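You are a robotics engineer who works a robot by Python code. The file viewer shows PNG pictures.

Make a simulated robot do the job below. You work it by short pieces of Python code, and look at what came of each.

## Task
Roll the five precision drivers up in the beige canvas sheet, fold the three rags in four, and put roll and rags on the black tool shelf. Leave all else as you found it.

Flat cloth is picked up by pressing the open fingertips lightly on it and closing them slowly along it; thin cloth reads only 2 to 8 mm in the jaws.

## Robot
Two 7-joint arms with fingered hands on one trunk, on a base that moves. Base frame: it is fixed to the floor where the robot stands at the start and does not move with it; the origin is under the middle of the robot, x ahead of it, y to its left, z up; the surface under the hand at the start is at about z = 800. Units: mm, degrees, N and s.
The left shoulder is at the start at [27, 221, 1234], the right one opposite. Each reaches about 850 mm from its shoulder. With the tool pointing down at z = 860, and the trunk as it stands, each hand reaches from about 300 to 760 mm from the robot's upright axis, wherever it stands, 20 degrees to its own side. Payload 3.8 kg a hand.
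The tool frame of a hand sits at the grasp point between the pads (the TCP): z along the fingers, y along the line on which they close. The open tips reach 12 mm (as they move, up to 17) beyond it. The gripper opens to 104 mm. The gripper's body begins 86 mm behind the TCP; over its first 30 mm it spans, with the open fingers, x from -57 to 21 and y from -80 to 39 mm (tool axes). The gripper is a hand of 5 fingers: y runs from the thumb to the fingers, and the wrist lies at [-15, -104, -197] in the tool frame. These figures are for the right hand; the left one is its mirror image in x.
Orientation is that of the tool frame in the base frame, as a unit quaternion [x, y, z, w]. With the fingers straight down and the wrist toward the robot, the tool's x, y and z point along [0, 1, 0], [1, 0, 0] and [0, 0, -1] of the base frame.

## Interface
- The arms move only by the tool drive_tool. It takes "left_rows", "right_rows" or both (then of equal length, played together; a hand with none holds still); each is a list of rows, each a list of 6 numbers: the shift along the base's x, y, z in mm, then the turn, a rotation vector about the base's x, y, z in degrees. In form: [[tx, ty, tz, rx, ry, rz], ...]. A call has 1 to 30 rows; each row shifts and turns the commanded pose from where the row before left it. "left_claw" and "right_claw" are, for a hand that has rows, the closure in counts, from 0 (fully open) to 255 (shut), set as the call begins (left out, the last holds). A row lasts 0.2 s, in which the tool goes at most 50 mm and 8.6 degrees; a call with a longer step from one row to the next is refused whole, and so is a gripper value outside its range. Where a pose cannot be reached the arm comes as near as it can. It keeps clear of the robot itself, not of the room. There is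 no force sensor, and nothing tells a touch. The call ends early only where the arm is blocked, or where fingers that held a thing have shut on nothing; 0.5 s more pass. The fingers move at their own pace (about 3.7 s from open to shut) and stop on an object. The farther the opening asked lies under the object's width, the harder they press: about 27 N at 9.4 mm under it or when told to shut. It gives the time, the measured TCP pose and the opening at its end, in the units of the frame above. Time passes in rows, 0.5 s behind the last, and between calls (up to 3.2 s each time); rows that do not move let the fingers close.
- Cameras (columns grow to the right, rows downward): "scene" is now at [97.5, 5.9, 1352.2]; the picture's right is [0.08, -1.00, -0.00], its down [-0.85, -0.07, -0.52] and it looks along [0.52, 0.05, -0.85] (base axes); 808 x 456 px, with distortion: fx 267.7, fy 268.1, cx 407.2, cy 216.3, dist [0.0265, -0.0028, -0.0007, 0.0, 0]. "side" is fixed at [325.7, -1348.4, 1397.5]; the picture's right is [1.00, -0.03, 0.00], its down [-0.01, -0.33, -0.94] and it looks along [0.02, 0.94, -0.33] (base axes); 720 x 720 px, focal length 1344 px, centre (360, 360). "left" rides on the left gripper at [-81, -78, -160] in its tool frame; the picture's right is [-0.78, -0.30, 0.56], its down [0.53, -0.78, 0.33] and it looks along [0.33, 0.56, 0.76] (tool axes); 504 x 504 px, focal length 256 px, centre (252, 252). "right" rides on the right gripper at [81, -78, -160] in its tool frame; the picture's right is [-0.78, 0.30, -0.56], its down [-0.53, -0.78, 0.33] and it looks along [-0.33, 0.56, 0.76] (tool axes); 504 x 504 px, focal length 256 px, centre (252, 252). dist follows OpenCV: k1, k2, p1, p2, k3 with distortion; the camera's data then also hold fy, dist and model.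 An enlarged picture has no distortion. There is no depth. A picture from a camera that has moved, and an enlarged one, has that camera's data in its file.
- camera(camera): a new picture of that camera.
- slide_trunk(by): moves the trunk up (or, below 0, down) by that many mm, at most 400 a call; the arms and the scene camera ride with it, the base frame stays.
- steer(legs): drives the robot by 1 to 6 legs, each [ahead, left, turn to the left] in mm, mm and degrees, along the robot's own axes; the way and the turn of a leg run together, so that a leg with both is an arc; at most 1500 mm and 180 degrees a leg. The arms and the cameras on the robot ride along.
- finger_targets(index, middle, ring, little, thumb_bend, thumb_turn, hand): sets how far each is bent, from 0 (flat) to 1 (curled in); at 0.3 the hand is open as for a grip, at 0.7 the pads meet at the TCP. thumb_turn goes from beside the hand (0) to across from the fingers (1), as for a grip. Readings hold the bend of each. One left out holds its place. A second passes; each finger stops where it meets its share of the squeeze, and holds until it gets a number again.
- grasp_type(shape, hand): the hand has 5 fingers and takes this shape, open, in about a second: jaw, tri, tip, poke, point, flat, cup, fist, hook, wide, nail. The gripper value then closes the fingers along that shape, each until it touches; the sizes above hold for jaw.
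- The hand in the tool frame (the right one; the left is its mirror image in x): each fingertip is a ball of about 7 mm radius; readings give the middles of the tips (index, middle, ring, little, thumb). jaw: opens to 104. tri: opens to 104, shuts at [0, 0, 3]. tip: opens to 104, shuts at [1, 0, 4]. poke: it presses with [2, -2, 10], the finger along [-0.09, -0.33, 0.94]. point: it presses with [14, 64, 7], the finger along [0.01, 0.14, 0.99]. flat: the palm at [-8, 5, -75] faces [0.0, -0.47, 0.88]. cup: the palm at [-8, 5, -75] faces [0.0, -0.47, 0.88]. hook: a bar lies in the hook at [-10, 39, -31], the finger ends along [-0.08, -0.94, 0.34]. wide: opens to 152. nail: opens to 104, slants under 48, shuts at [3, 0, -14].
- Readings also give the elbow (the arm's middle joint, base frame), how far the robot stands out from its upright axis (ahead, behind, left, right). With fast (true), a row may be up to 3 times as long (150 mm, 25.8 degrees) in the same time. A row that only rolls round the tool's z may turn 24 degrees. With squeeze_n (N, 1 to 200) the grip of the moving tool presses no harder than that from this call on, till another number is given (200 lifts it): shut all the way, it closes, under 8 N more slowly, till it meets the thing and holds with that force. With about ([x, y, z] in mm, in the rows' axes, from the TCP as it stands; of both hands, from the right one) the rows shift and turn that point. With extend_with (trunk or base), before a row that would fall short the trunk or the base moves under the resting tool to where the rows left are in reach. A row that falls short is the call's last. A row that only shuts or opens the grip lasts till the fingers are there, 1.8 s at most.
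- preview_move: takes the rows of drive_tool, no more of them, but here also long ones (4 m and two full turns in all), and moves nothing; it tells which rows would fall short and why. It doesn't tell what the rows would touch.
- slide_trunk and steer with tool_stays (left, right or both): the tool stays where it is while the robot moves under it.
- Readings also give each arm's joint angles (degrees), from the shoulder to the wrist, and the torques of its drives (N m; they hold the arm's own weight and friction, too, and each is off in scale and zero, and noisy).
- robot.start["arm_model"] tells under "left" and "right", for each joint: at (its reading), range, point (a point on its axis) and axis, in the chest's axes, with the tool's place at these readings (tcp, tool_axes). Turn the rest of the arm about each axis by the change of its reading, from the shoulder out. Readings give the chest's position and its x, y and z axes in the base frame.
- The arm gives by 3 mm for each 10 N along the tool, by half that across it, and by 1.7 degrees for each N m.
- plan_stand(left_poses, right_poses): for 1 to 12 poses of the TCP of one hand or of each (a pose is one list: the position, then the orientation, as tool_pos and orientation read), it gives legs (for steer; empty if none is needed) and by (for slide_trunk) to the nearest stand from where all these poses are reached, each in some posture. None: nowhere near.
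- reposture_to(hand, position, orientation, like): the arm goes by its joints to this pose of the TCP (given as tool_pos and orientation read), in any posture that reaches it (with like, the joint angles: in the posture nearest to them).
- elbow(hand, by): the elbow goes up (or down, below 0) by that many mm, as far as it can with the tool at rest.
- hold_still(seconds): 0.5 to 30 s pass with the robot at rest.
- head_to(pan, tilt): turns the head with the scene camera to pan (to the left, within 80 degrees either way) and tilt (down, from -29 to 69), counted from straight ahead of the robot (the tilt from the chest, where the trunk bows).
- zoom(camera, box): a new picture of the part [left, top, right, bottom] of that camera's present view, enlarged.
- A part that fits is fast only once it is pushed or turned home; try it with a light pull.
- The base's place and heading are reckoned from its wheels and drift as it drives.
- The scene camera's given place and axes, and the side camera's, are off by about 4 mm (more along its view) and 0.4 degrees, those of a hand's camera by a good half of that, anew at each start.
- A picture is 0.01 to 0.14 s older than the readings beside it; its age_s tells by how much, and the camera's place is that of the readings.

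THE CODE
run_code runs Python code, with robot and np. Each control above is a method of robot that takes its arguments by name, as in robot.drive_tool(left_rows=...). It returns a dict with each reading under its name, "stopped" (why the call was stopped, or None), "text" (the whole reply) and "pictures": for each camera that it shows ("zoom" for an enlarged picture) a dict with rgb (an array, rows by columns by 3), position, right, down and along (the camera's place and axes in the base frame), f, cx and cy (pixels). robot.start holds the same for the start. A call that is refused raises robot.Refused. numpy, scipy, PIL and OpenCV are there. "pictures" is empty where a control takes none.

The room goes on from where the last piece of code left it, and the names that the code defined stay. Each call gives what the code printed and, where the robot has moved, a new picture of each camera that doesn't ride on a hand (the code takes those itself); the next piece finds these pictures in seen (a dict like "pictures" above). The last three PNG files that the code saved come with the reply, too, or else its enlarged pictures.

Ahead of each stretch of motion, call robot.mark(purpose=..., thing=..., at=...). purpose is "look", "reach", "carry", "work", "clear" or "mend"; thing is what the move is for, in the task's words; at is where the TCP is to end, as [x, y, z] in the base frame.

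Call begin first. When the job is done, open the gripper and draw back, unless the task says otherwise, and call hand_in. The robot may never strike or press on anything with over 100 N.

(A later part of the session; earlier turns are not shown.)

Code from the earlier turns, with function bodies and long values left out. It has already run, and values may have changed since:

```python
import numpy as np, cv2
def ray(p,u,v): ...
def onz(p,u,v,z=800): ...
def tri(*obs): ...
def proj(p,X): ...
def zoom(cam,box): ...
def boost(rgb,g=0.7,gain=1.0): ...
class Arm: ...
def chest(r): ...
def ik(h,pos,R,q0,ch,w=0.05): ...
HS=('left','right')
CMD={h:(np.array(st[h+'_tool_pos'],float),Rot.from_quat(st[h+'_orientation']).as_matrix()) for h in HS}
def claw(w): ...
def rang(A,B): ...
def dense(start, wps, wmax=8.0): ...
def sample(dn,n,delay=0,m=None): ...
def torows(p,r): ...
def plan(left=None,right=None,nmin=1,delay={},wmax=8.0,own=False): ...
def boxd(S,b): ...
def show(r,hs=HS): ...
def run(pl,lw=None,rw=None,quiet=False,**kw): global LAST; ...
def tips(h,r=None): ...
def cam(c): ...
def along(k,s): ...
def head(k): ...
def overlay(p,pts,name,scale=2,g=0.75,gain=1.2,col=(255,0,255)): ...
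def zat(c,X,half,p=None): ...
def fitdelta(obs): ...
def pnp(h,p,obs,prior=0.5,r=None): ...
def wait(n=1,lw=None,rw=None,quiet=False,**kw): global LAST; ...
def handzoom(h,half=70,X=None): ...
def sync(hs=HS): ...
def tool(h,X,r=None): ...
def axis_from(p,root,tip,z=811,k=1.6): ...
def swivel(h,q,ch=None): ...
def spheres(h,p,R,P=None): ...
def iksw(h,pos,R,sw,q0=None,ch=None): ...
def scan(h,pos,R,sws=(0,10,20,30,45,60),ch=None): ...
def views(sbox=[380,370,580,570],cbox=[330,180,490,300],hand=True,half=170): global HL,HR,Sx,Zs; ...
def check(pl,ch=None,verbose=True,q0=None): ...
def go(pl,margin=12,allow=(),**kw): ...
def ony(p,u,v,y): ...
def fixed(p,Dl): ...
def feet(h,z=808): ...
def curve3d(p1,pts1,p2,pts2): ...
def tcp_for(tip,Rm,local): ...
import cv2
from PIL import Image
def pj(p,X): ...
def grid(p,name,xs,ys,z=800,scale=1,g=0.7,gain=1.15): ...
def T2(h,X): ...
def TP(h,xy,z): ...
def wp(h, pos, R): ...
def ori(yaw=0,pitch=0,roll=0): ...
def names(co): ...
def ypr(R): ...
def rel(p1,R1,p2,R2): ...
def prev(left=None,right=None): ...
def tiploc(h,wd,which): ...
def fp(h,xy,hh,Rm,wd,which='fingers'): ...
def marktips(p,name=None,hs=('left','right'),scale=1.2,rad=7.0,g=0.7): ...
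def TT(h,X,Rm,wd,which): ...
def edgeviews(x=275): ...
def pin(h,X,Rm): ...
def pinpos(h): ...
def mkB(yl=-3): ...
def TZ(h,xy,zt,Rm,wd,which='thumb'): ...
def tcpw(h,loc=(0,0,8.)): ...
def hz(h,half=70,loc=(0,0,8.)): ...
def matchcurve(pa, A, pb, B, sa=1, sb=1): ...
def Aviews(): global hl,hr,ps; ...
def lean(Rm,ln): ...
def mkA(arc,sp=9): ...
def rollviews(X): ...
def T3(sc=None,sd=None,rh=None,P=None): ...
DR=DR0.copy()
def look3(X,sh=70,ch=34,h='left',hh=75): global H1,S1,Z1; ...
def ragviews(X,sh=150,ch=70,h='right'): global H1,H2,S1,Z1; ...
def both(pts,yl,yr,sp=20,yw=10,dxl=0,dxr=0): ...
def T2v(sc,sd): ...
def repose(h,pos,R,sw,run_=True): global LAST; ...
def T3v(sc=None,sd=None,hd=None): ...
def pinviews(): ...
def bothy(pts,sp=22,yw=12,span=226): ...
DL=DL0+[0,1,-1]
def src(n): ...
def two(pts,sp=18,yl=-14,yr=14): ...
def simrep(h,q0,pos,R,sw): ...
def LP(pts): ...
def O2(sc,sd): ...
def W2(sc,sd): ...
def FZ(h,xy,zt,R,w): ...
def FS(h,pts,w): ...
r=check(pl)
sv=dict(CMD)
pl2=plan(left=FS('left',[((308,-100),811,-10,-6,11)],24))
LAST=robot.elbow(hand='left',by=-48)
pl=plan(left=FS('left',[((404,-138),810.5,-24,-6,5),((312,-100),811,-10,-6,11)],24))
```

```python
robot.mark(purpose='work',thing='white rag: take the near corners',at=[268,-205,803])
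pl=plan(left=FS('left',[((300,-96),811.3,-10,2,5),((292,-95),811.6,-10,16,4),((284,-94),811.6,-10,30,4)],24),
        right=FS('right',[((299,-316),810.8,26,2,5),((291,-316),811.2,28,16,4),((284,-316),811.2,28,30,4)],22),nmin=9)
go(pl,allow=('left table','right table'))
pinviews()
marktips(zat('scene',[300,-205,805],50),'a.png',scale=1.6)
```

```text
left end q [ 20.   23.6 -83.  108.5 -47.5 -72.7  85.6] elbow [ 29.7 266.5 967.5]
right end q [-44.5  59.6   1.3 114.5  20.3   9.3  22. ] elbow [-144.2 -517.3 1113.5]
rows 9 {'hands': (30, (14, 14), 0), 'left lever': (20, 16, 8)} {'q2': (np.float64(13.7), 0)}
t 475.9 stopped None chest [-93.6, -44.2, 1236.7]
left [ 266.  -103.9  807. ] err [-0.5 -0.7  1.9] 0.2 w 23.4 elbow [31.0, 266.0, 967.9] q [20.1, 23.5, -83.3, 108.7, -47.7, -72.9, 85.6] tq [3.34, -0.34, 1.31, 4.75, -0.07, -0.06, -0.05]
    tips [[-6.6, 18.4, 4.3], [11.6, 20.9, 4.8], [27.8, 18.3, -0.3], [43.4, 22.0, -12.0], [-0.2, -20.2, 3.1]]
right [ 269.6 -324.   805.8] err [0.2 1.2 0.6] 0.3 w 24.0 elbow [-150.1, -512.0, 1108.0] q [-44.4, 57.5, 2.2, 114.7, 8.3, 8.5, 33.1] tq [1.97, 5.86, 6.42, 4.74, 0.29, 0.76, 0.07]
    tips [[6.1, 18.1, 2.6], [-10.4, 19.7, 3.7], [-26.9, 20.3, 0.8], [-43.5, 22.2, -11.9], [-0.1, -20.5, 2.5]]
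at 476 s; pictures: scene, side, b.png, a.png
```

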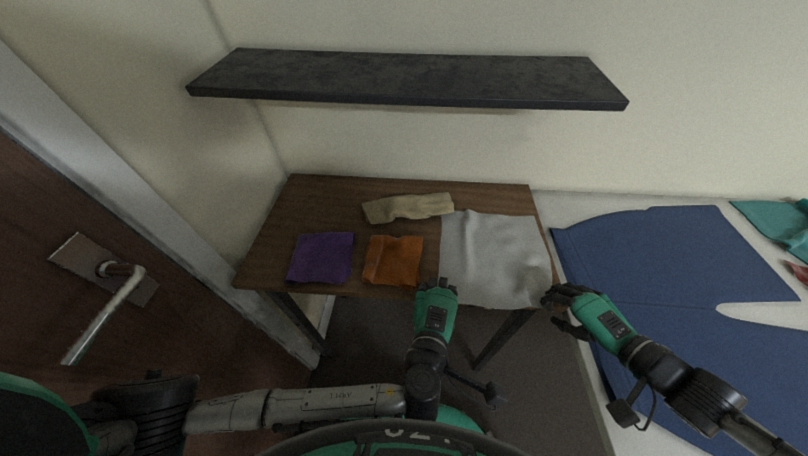

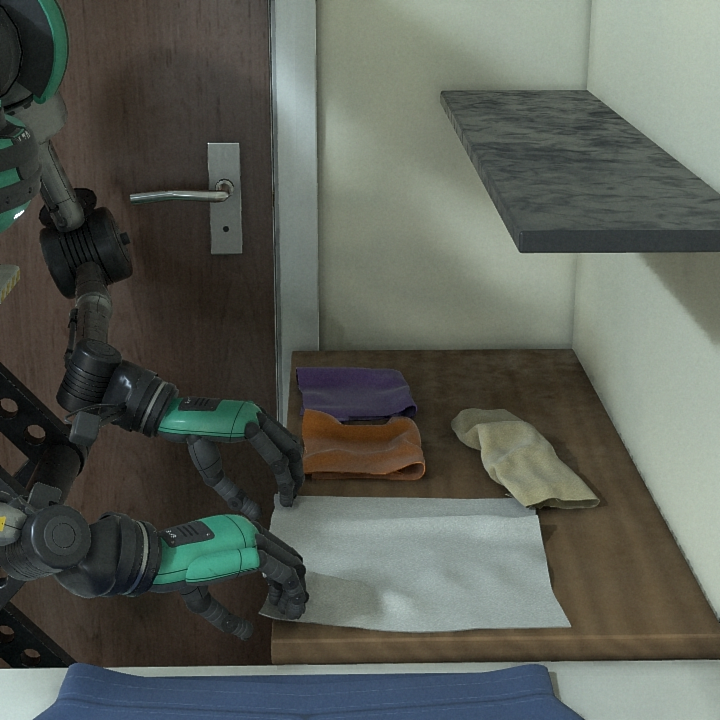

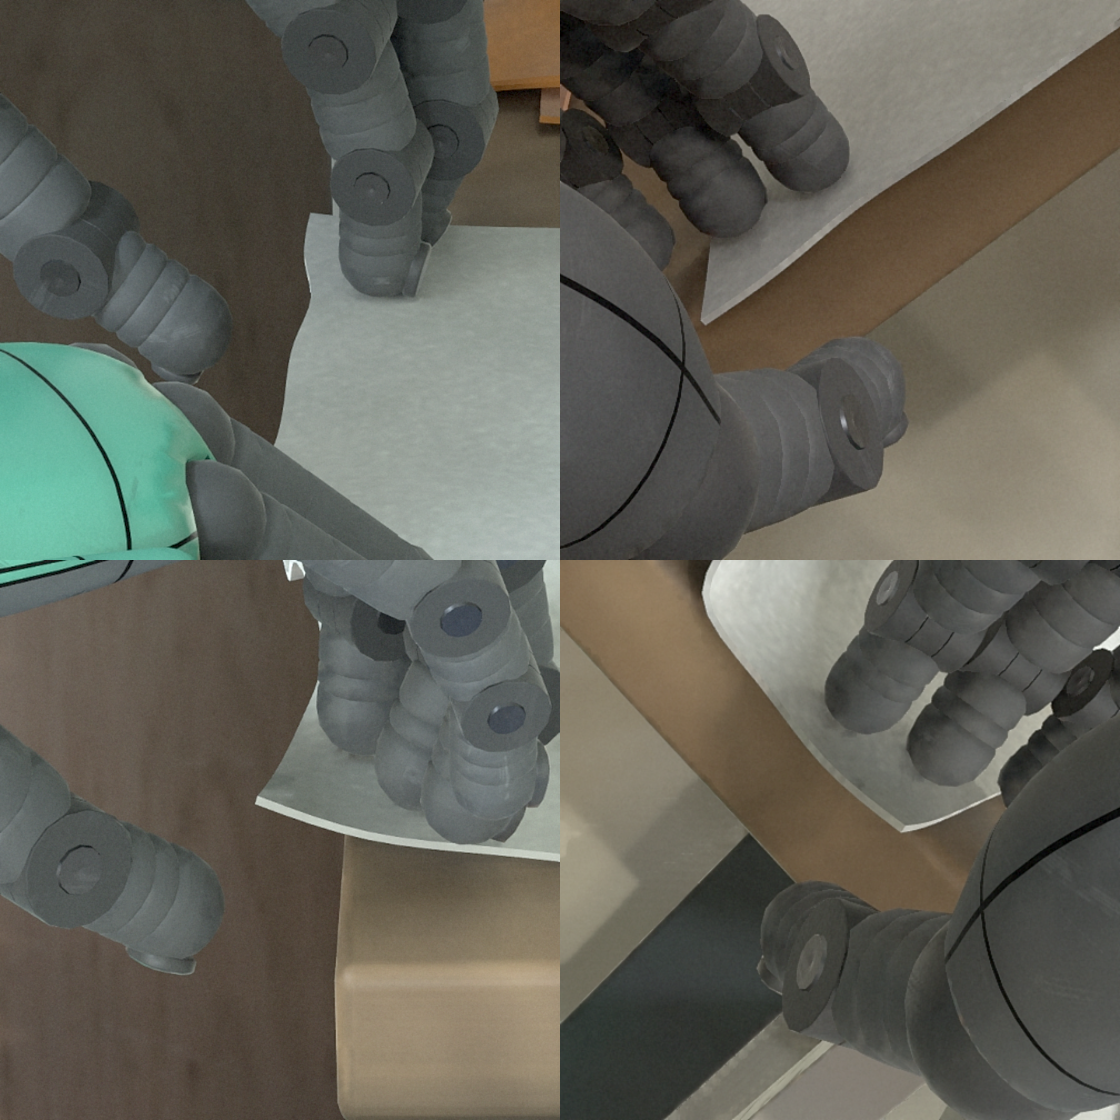

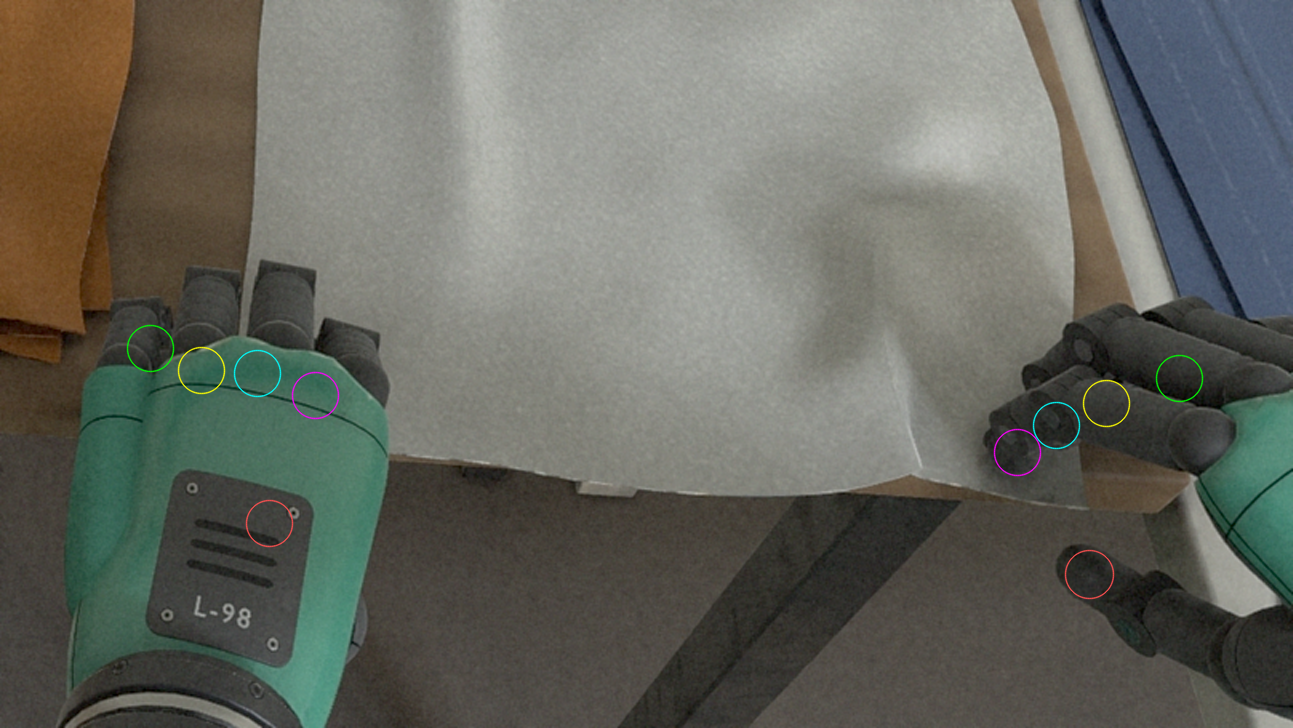

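```python
RL=ori(-10,30);RR=ori(28,30)
pl=plan(left=[(FZ('left',[281,-94],813.5,RL,0),RL,1.5)],right=[(FZ('right',[281,-317],812.8,RR,0),RR,1.5)],nmin=10)
go(pl,lw=0,rw=0,squeeze_n=15,allow=('left table','right table'))
wait(2,lw=0,rw=0)
pinviews()
```

```text
left end q [ 20.9  23.3 -82.4 109.1 -46.1 -72.8  84.4] elbow [ 34.6 265.1 968.8]
right end q [-43.9  58.2   2.4 115.5   8.5   7.5  33.4] elbow [-146.7 -514.1 1109.4]
rows 10 {'left lever': (20, 16, 10)} {'q2': (np.float64(23.3), 10)}
t 480.0 stopped None chest [-94.2, -44.3, 1236.6]
left [ 271.1 -105.8  813.1] err [-2.6 -0.8  0.1] 0.3 w 0.0 elbow [34.0, 265.0, 968.0] q [20.6, 23.1, -82.4, 109.2, -46.1, -72.9, 84.1] tq [7.44, -1.36, 4.5, 5.61, -1.3, -0.01, -0.04]
    tips [[-5.9, 12.3, 4.6], [11.1, 14.3, 4.2], [27.2, 10.3, -1.0], [41.9, 11.0, -12.4], [0.4, 1.6, 3.3]]
right [ 274.4 -320.2  812.8] err [-0.4  1.6  0.5] 0.4 w 0.0 elbow [-145.8, -513.9, 1110.2] q [-44.0, 58.3, 2.4, 115.9, 8.7, 6.8, 33.6] tq [3.05, 5.52, 6.49, 5.01, 0.19, 1.06, 0.04]
    tips [[7.3, 1.8, 3.6], [-10.7, 9.2, 2.9], [-27.4, 2.0, 0.2], [-43.6, 2.4, -11.9], [-2.2, 7.7, 0.4]]
t 480.6 stopped None chest [-94.2, -44.3, 1236.6]
left [ 271.1 -105.8  813.1] err [-2.6 -0.8  0.1] 0.3 w 0.0 elbow [34.0, 265.0, 968.0] q [20.6, 23.1, -82.4, 109.2, -46.1, -72.9, 84.1] tq [7.16, -1.32, 4.45, 5.51, -1.25, -0.1, -0.05]
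    tips [[-5.9, 12.3, 4.6], [11.1, 14.3, 4.2], [27.2, 10.3, -1.0], [41.5, 10.0, -11.5], [0.4, 1.6, 3.3]]
right [ 274.4 -320.3  812.8] err [-0.4  1.5  0.5] 0.4 w 0.0 elbow [-145.8, -513.9, 1110.2] q [-43.9, 58.3, 2.4, 115.9, 8.7, 6.9, 33.6] tq [2.89, 5.82, 6.27, 4.88, 0.28, 1.08, 0.01]
    tips [[7.3, 1.8, 3.6], [-10.7, 9.2, 2.9], [-27.4, 2.0, 0.2], [-43.6, 2.4, -11.9], [-2.2, 7.7, 0.4]]
at 481 s; pictures: scene, side, b.png
```

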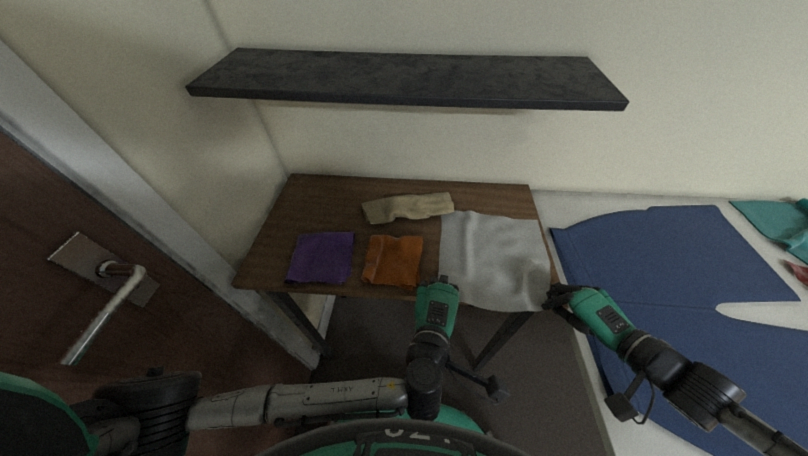

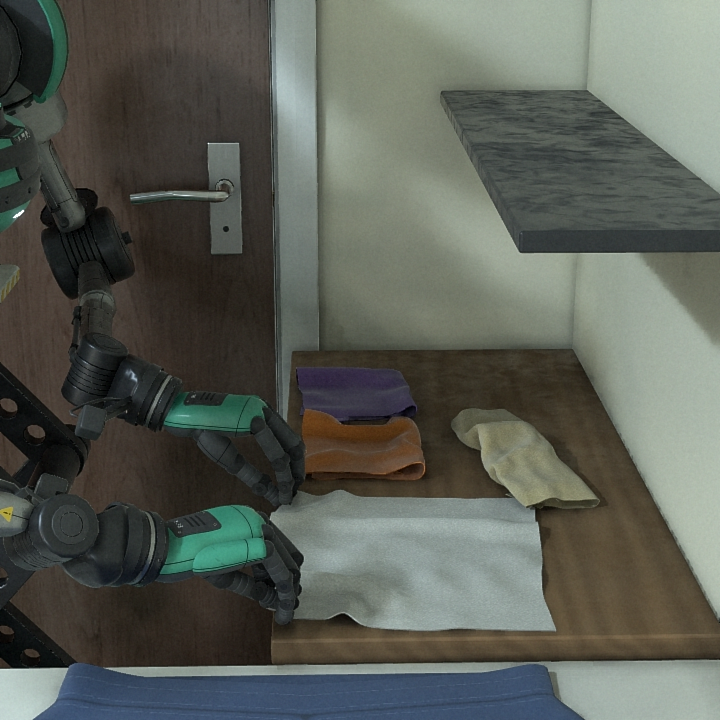

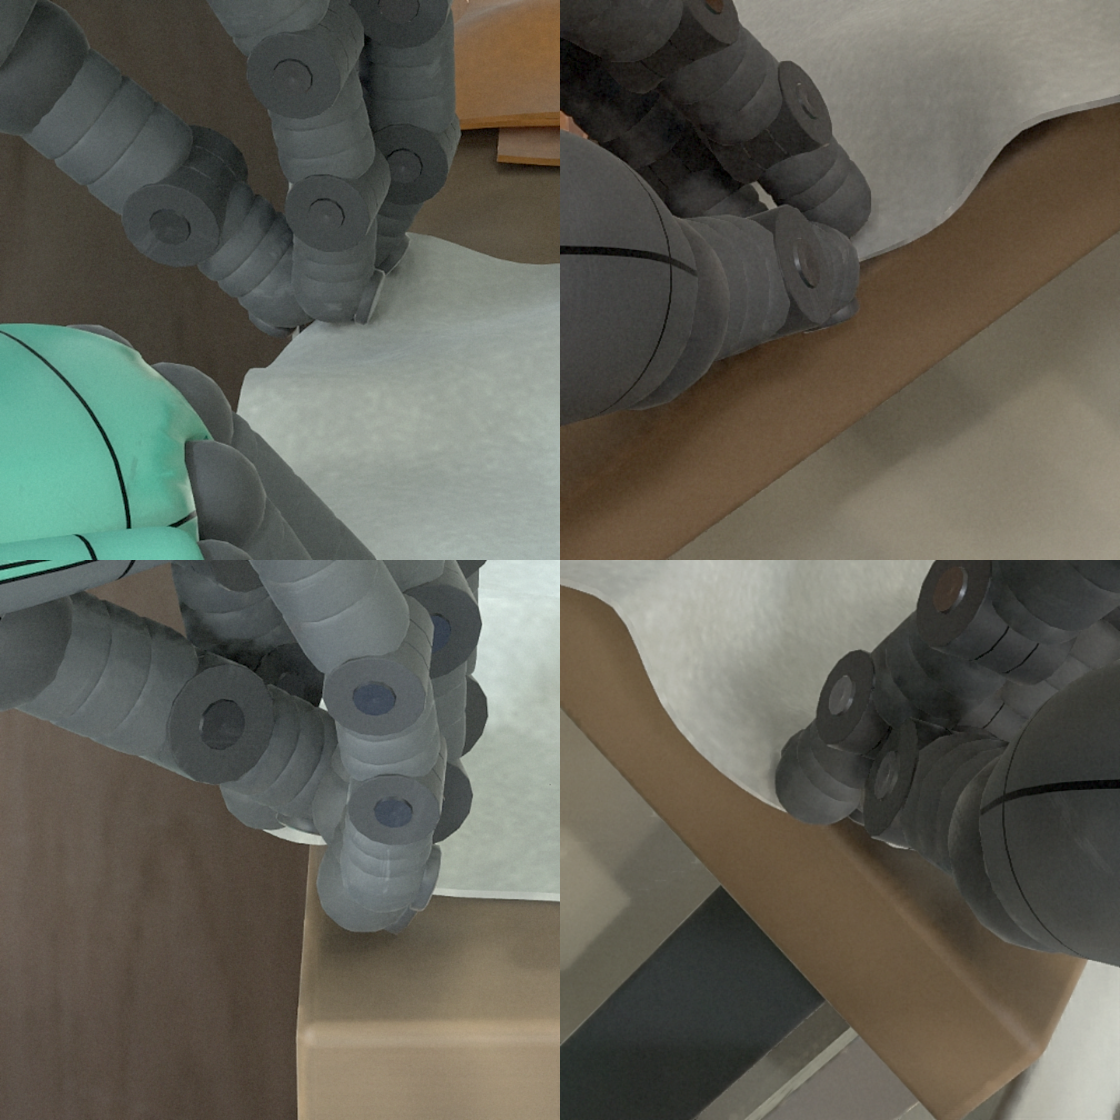

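```python
ims=[]
for h in HS:
    X=pinpos(h)
    ims.append(np.hstack([cv2.resize(marktips(zat('side',X,28),hs=(),scale=1),(600,600)),cv2.resize(marktips(hz(h,36),hs=(),scale=1),(600,600))]))
Image.fromarray(np.vstack(ims)).save('b.png')
o={'left':'right','right':'left'}
im=[]
for h in HS:
    D_=DL if o[h]=='left' else DR
    im.append(cv2.resize(marktips(zat(o[h],pinpos(h)-D_,42),hs=(),scale=1),(700,700)))
Image.fromarray(np.hstack(im)).save('c.png')
marktips(zat('scene',[285,-205,805],42),'a.png',hs=(),scale=1.8)
```

```text
at 481 s; pictures: b.png, c.png, a.png
```

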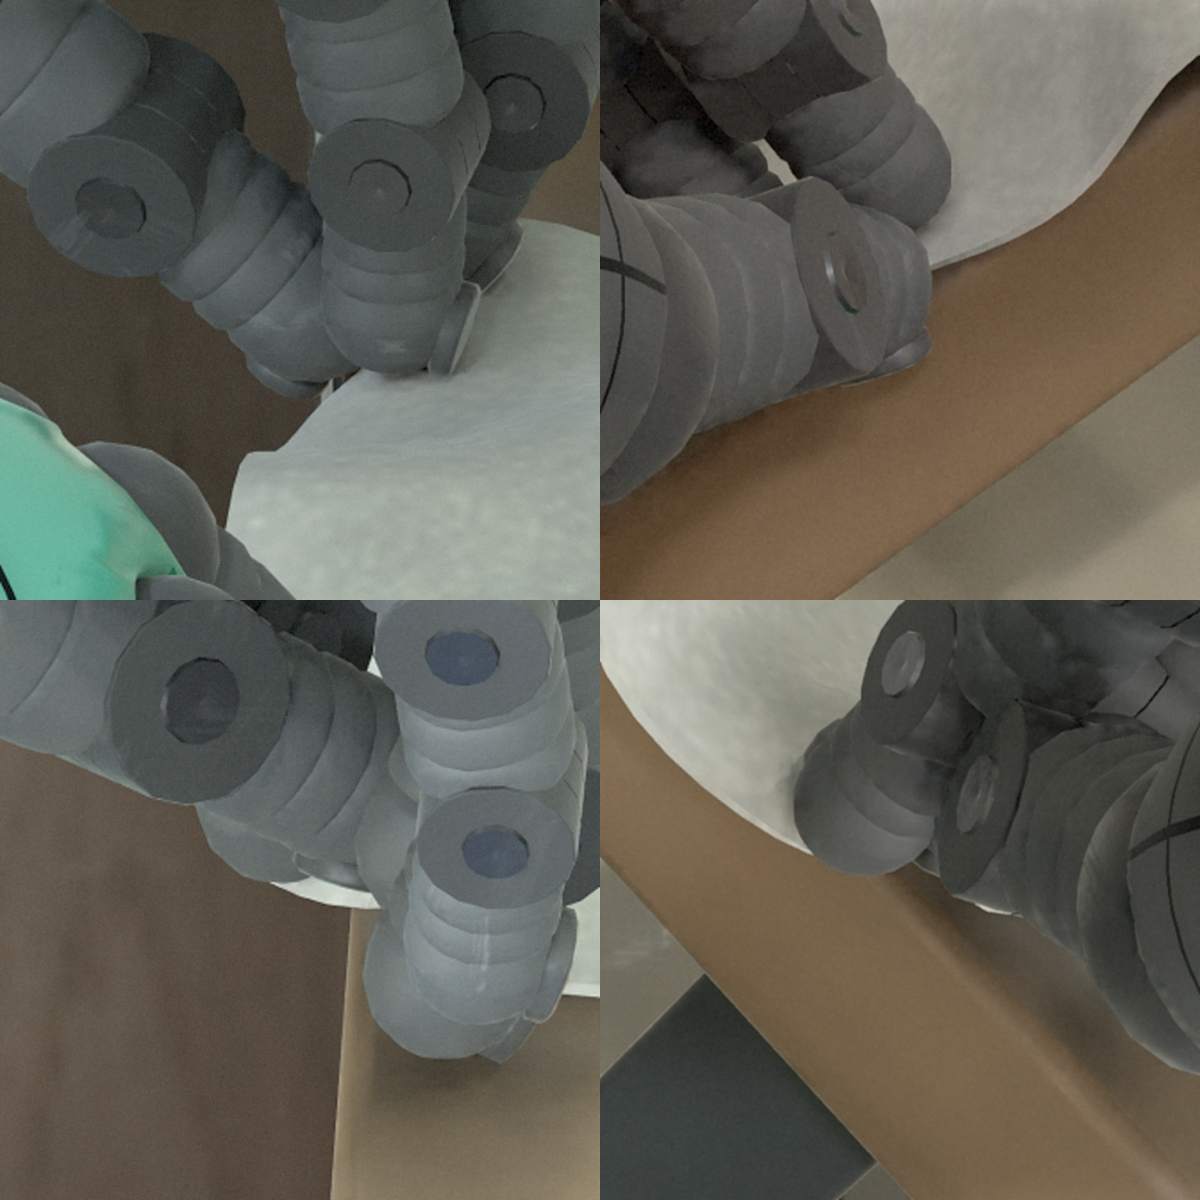

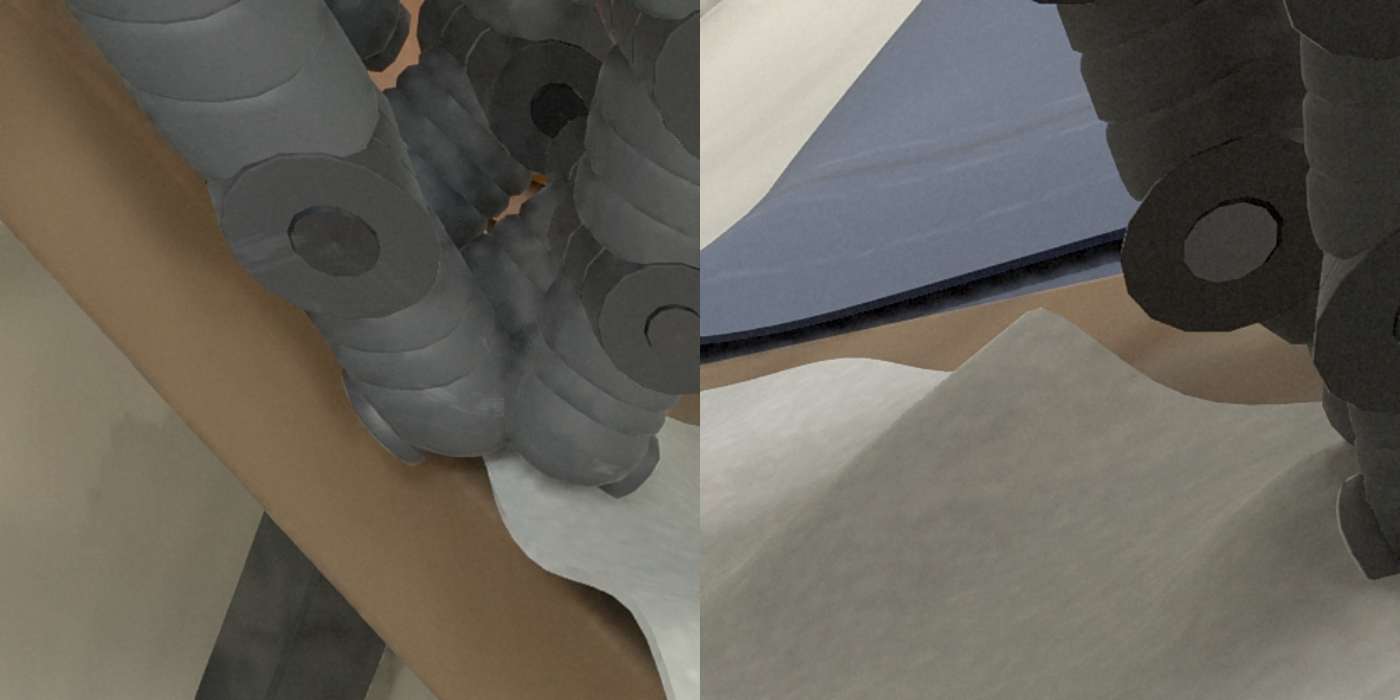

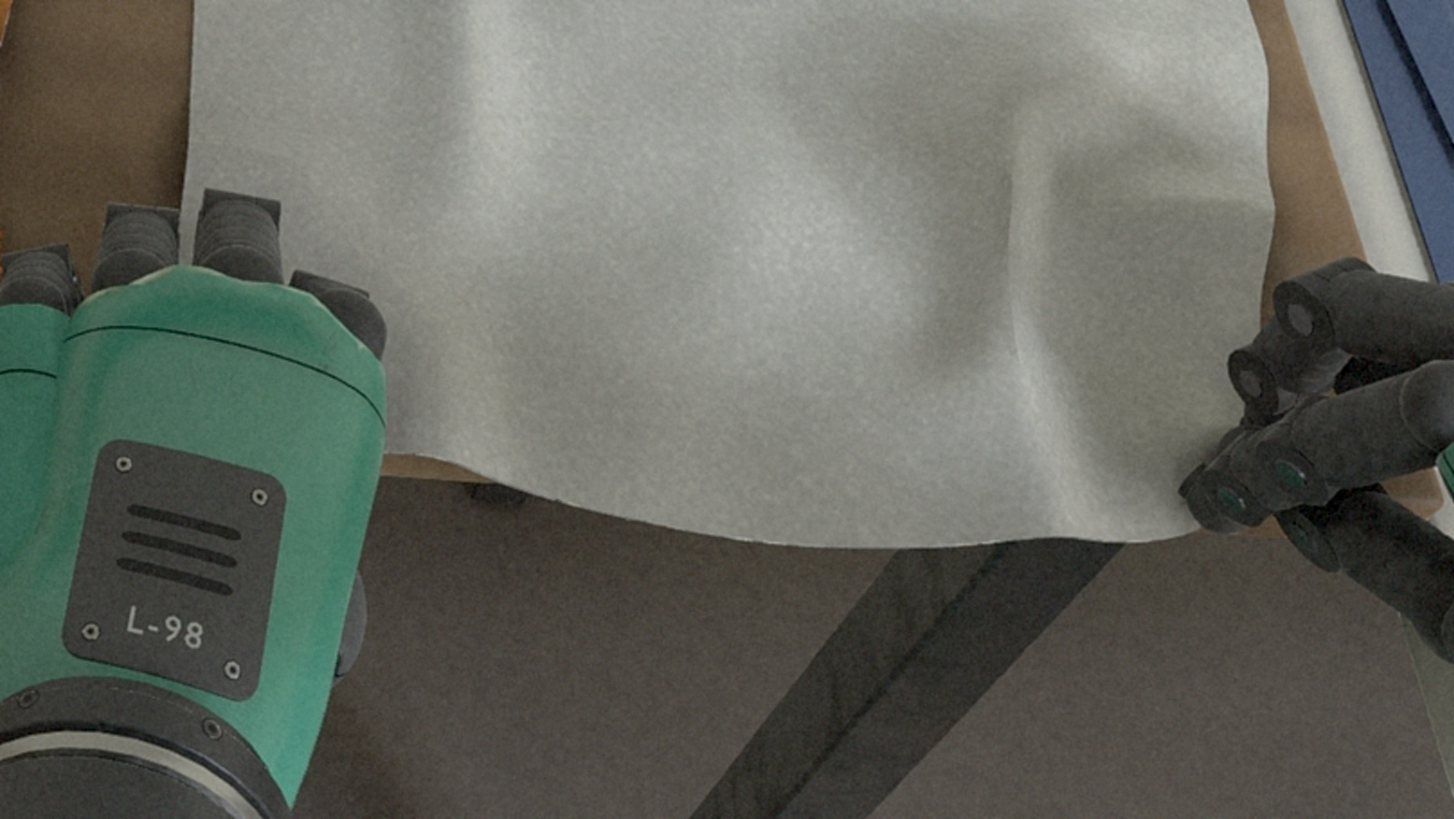

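```python
pl=plan(left=[(CMD['left'][0]+[0,0,14],RL,5)],right=[(CMD['right'][0]+[0,0,14],RR,5)])
go(pl,allow=('left table','right table'))
def pv2():
    ims=[]
    for h in HS:
        X=pinpos(h)
        ims.append(np.hstack([cv2.resize(marktips(zat('side',X,36),hs=(),scale=1),(560,560)),cv2.resize(marktips(hz(h,48),hs=(),scale=1),(560,560))]))
    Image.fromarray(np.vstack(ims)).save('b.png')
pv2()
```

```text
left end q [ 21.1  23.5 -81.7 111.5 -45.  -73.9  82.3] elbow [ 35.3 266.4 969.7]
right end q [-46.9  59.3   5.8 118.1   9.2   6.3  34.2] elbow [-148.7 -518.  1118.2]
rows 4 {'left lever': (18, 16, 4)} {'q2': (np.float64(23.2), 0)}
t 481.8 stopped None chest [-93.3, -44.3, 1236.6]
left [ 273.4 -105.6  827.1] err [-0.3 -0.6  0.1] 0.1 w 0.0 elbow [35.0, 266.0, 969.2] q [20.8, 23.4, -81.6, 111.6, -45.2, -74.0, 82.0] tq [5.66, -1.99, 2.93, 6.13, -1.0, 0.14, 0.02]
    tips [[-5.9, 12.3, 4.6], [10.8, 13.5, 2.7], [26.5, 10.5, -0.9], [41.5, 10.0, -11.5], [0.6, 5.0, 1.0]]
right [ 275.3 -320.2  827.3] err [0.5 1.6 1. ] 0.5 w 0.0 elbow [-148.0, -518.2, 1119.1] q [-47.0, 59.4, 6.0, 118.6, 9.5, 5.6, 34.3] tq [2.32, 6.05, 6.41, 5.13, 0.23, 1.11, 0.11]
    tips [[7.3, 1.8, 3.6], [-10.7, 9.2, 2.9], [-27.4, 2.0, 0.2], [-43.6, 2.4, -11.9], [-2.2, 7.7, 0.4]]
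at 482 s; pictures: scene, side, b.png
```

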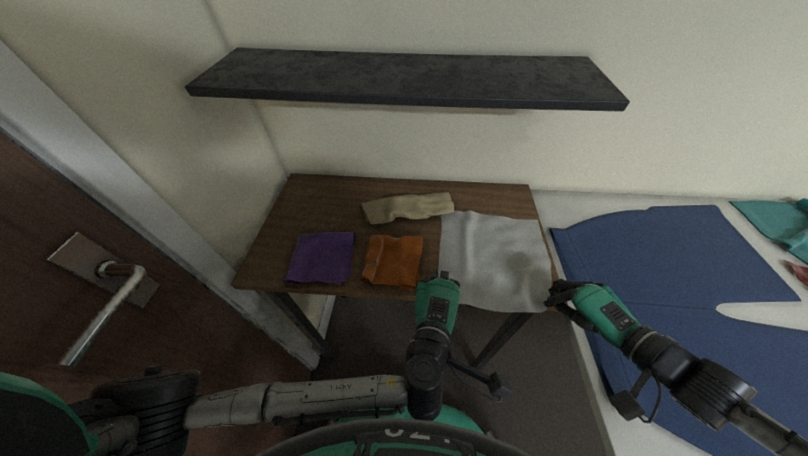

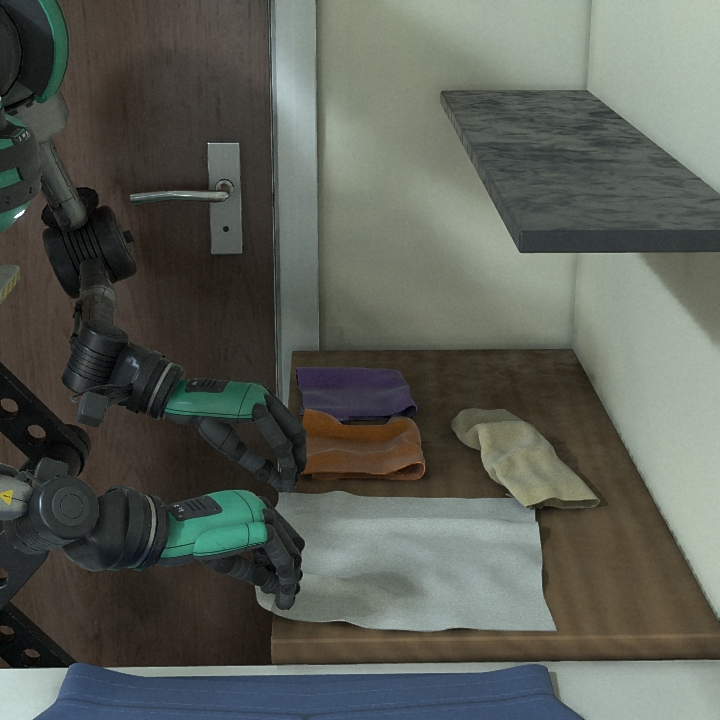

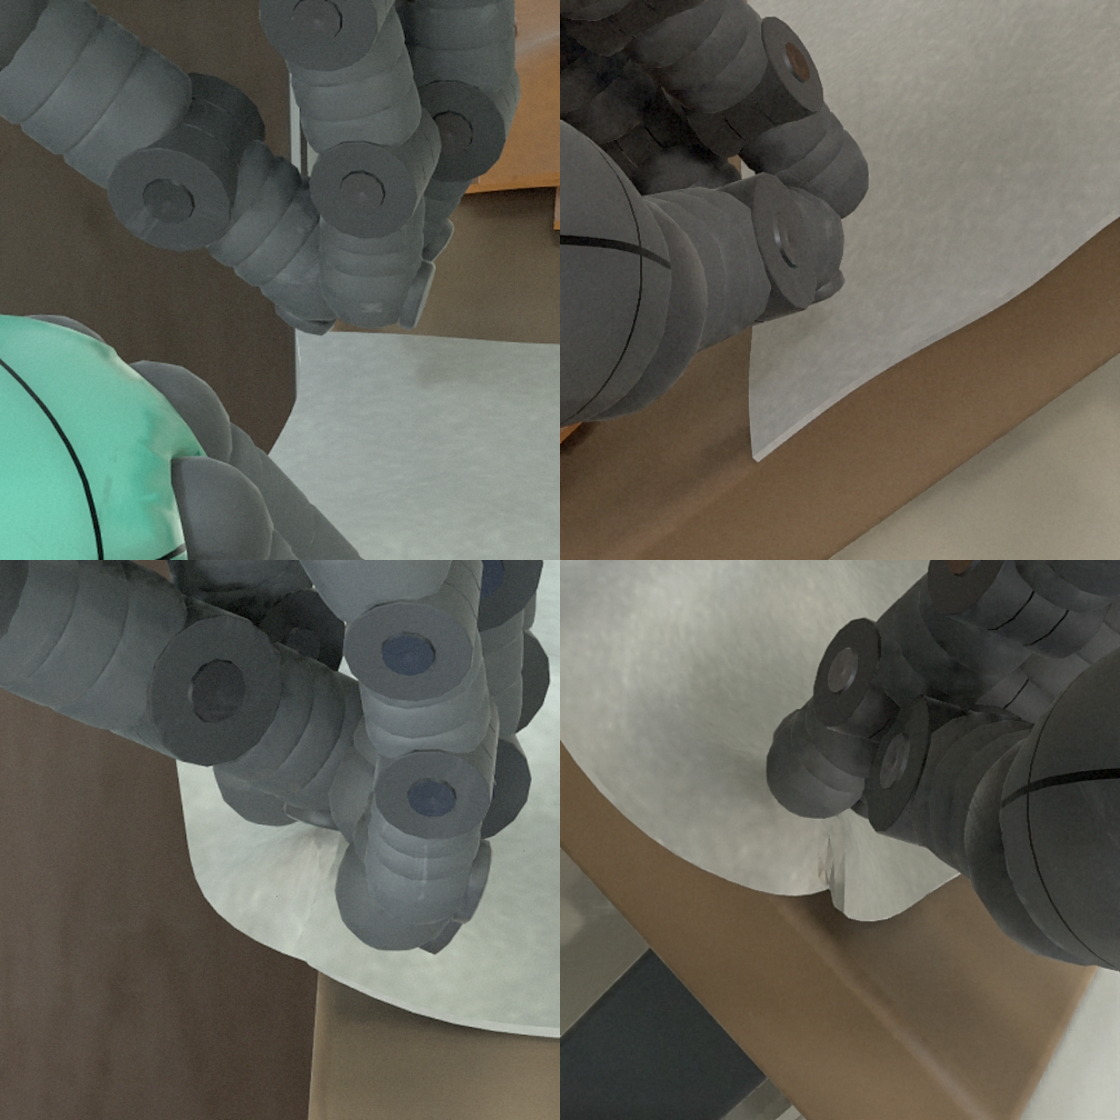

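```python
Hl=hz('left',48);Sl=zat('side',pinpos('left'),36);Hr=fixed(zat('right',np.array([278,-90,800])-DR,40),DR)
k=504/560;ks=720/560
c1=onz(Hl,(757-560)*k,460*k,800.5);print('tip',c1,'near edge',onz(Hl,(1020-560)*k,292*k,800.5),'left edge',onz(Hl,(752-560)*k,330*k,800.5))
print(tri((Hl,(757-560)*k,460*k),(Sl,298*ks,332*ks)))
print(tips('left')+DL, tips('right')+DR)
marktips(Hr,'a.png',hs=('left',),scale=1.6)
```

```text
tip [274.9 -69.  800.5] near edge [ 270.8 -113.5  800.5] left edge [302.1 -71.5 800.5]
(array([274.9, -69.2, 799.4]), [1.0, 1.0])
[[ 283.6 -103.7  824.3]
 [ 286.6  -87.2  826.5]
 [ 285.   -71.   828.1]
 [ 282.   -55.2  837. ]
 [ 276.8  -95.8  823.7]] [[ 272.4 -309.2  819.6]
 [ 286.1 -322.3  823.8]
 [ 287.2 -340.6  822.5]
 [ 289.8 -357.6  833.1]
 [ 279.9 -316.   825.3]]
at 482 s; pictures: a.png
```

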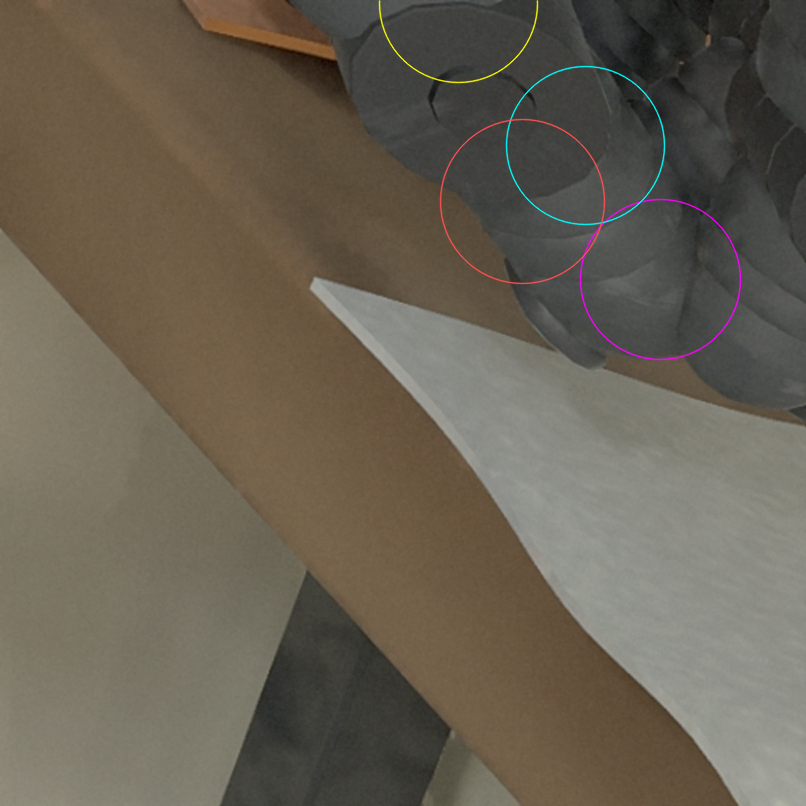

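```python
robot.mark(purpose='mend',thing='white rag: take the near left corner again',at=[272,-92,806])
LAST=robot.elbow(hand='left',by=-8);print(LAST['left_elbow'])
RL=ori(-12,32)
pl=plan(left=[(FZ('left',[301,-89],829,RL,34),RL,3)],nmin=7);go(pl,lw=34,quiet=True,allow=('left table',))
pl=plan(left=[(FZ('left',[301,-89],815,RL,34),RL,7),(FZ('left',[301,-89],811.4,RL,34),RL,2.5)]);go(pl,allow=('left table',))
pl=plan(left=[(FZ('left',[283,-89],811.4,RL,24),RL,3)],nmin=6);go(pl,lw=24,allow=('left table',))
pv2()
```

```text
[24.9, 264.1, 964.9]
left end q [ 19.   25.9 -79.9 110.9 -48.5 -68.6  83.6] elbow [ 26.  278.  970.3]
rows 7 {'left lever': (11, 16, 7)} {'q2': (np.float64(23.2), 0)}
NOT RUN: ['left lever']
Traceback (most recent call last):
  File "code239", line 4, in <module>
    pl=plan(left=[(FZ('left',[301,-89],829,RL,34),RL,3)],nmin=7);go(pl,lw=34,quiet=True,allow=('left table',))
                                                                 ~~^^^^^^^^^^^^^^^^^^^^^^^^^^^^^^^^^^^^^^^^^^^
  File "code47", line 31, in go
    if bad: print('NOT RUN:',bad);raise SystemExit
                                  ^^^^^^^^^^^^^^^^
SystemExit
at 483 s; pictures: scene, side
```

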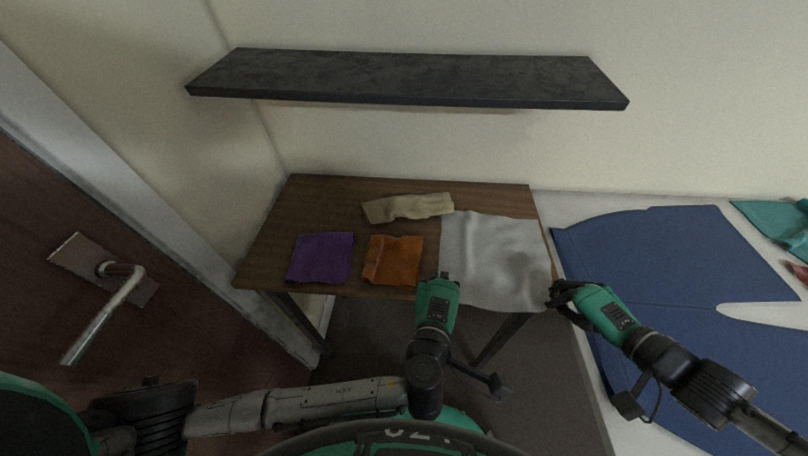

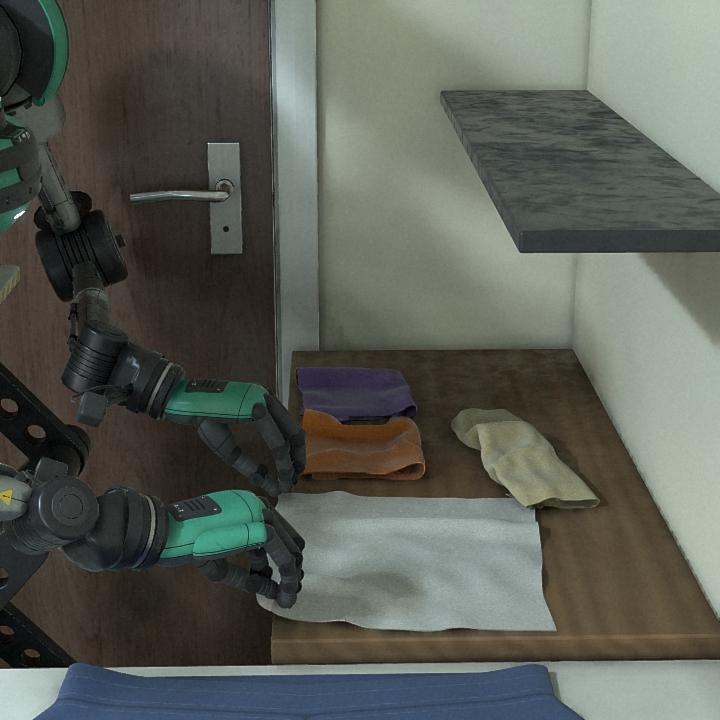

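```python
print(LAST['left_fingertips'],LAST['right_fingertips'],LAST['left_joint angles'])
for y,p in ((-6,30),(-3,30),(0,32),(-6,34)):
    R_=ori(y,p);pl=plan(left=[(FZ('left',[301,-89],829,R_,34),R_,3),(FZ('left',[301,-89],811.4,R_,34),R_,5)],nmin=7);check(pl)
pv2()
```

```text
[[-4.8, 7.5, 3.6], [10.7, 10.9, 3.7], [26.5, 8.0, 0.8], [42.2, 6.7, -11.1], [0.3, -3.1, 2.7]] [[8.0, 0.3, 4.3], [-12.1, 10.3, 3.6], [-28.4, 3.4, -0.1], [-42.7, 5.4, -12.3], [-3.2, 2.0, -0.5]] [18.4, 23.0, -79.4, 111.6, -46.4, -72.6, 80.5]
left end q [ 17.3  21.  -79.1 106.  -49.1 -73.4  85.1] elbow [ 20.4 254.4 960.9]
rows 9 {'left lever': (25, 16, 1)} {'q2': (np.float64(21.0), 9)}
left end q [ 16.6  18.8 -78.8 104.5 -50.1 -76.2  85.6] elbow [ 18.1 243.6 957.4]
rows 8 {'left lever': (27, 16, 1)} {'q2': (np.float64(18.8), 8)}
left end q [ 16.   16.6 -79.2 101.8 -53.6 -78.7  88. ] elbow [ 15.1 232.4 954.2]
rows 9 {'left lever': (28, 16, 1)} {'q2': (np.float64(16.6), 9)}
left end q [ 17.1  21.  -80.7 103.8 -54.7 -73.   89.1] elbow [ 18.6 254.2 960.3]
rows 9 {'left lever': (25, 16, 1)} {'q2': (np.float64(21.0), 9)}
at 483 s; pictures: b.png
```

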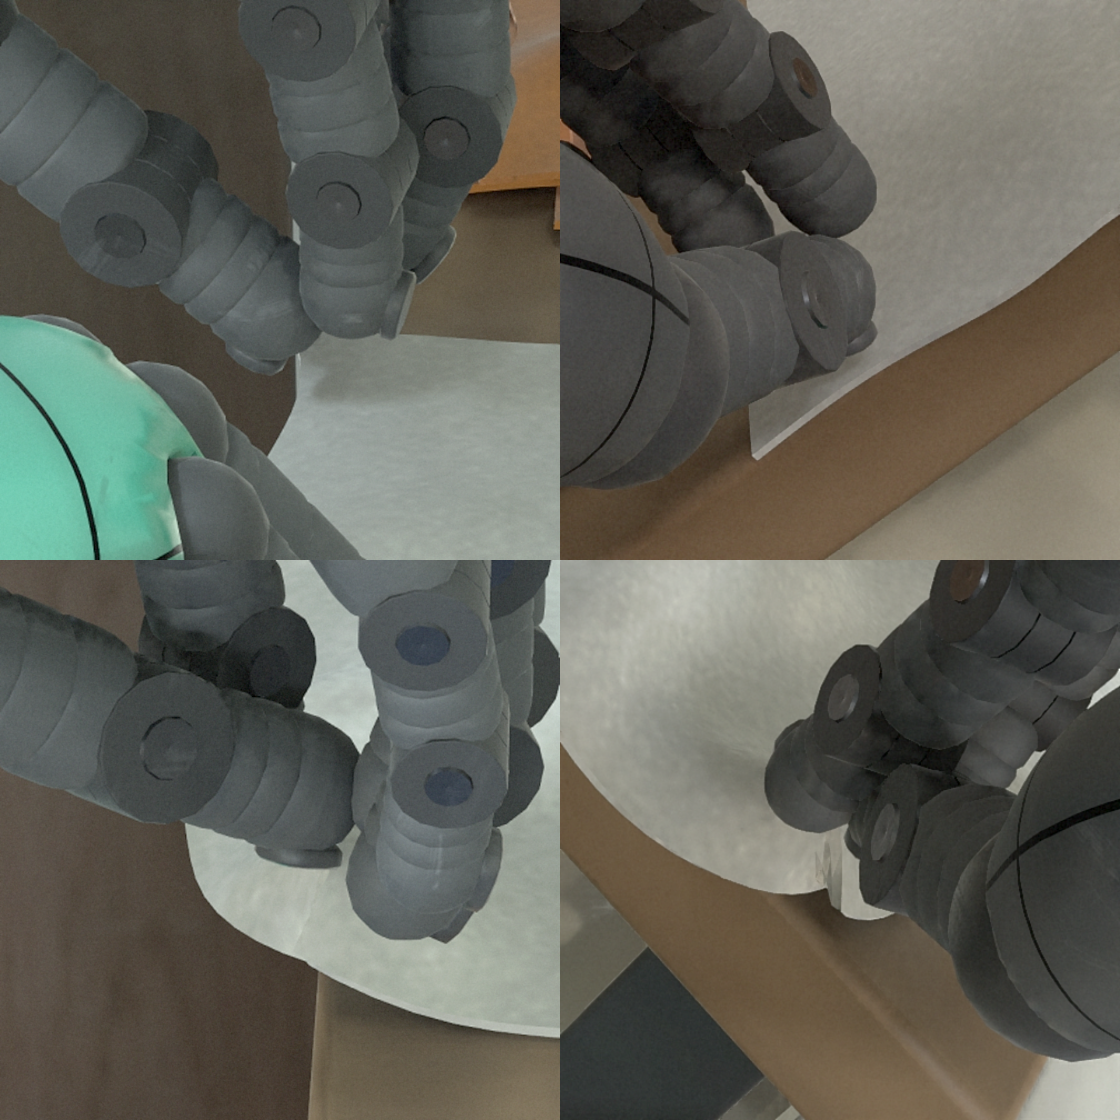

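```python
X=pinpos('right')
marktips(zat('scene',X,18),'a.png',hs=(),scale=1.5)
marktips(zat('side',X+[0,0,-8],24),'c.png',hs=(),scale=1.1,g=0.9)
marktips(hz('right',32,loc=(4,-4,16.)),'b.png',hs=(),scale=1.6,g=0.9)
```

```text
at 483 s; pictures: a.png, c.png, b.png
```

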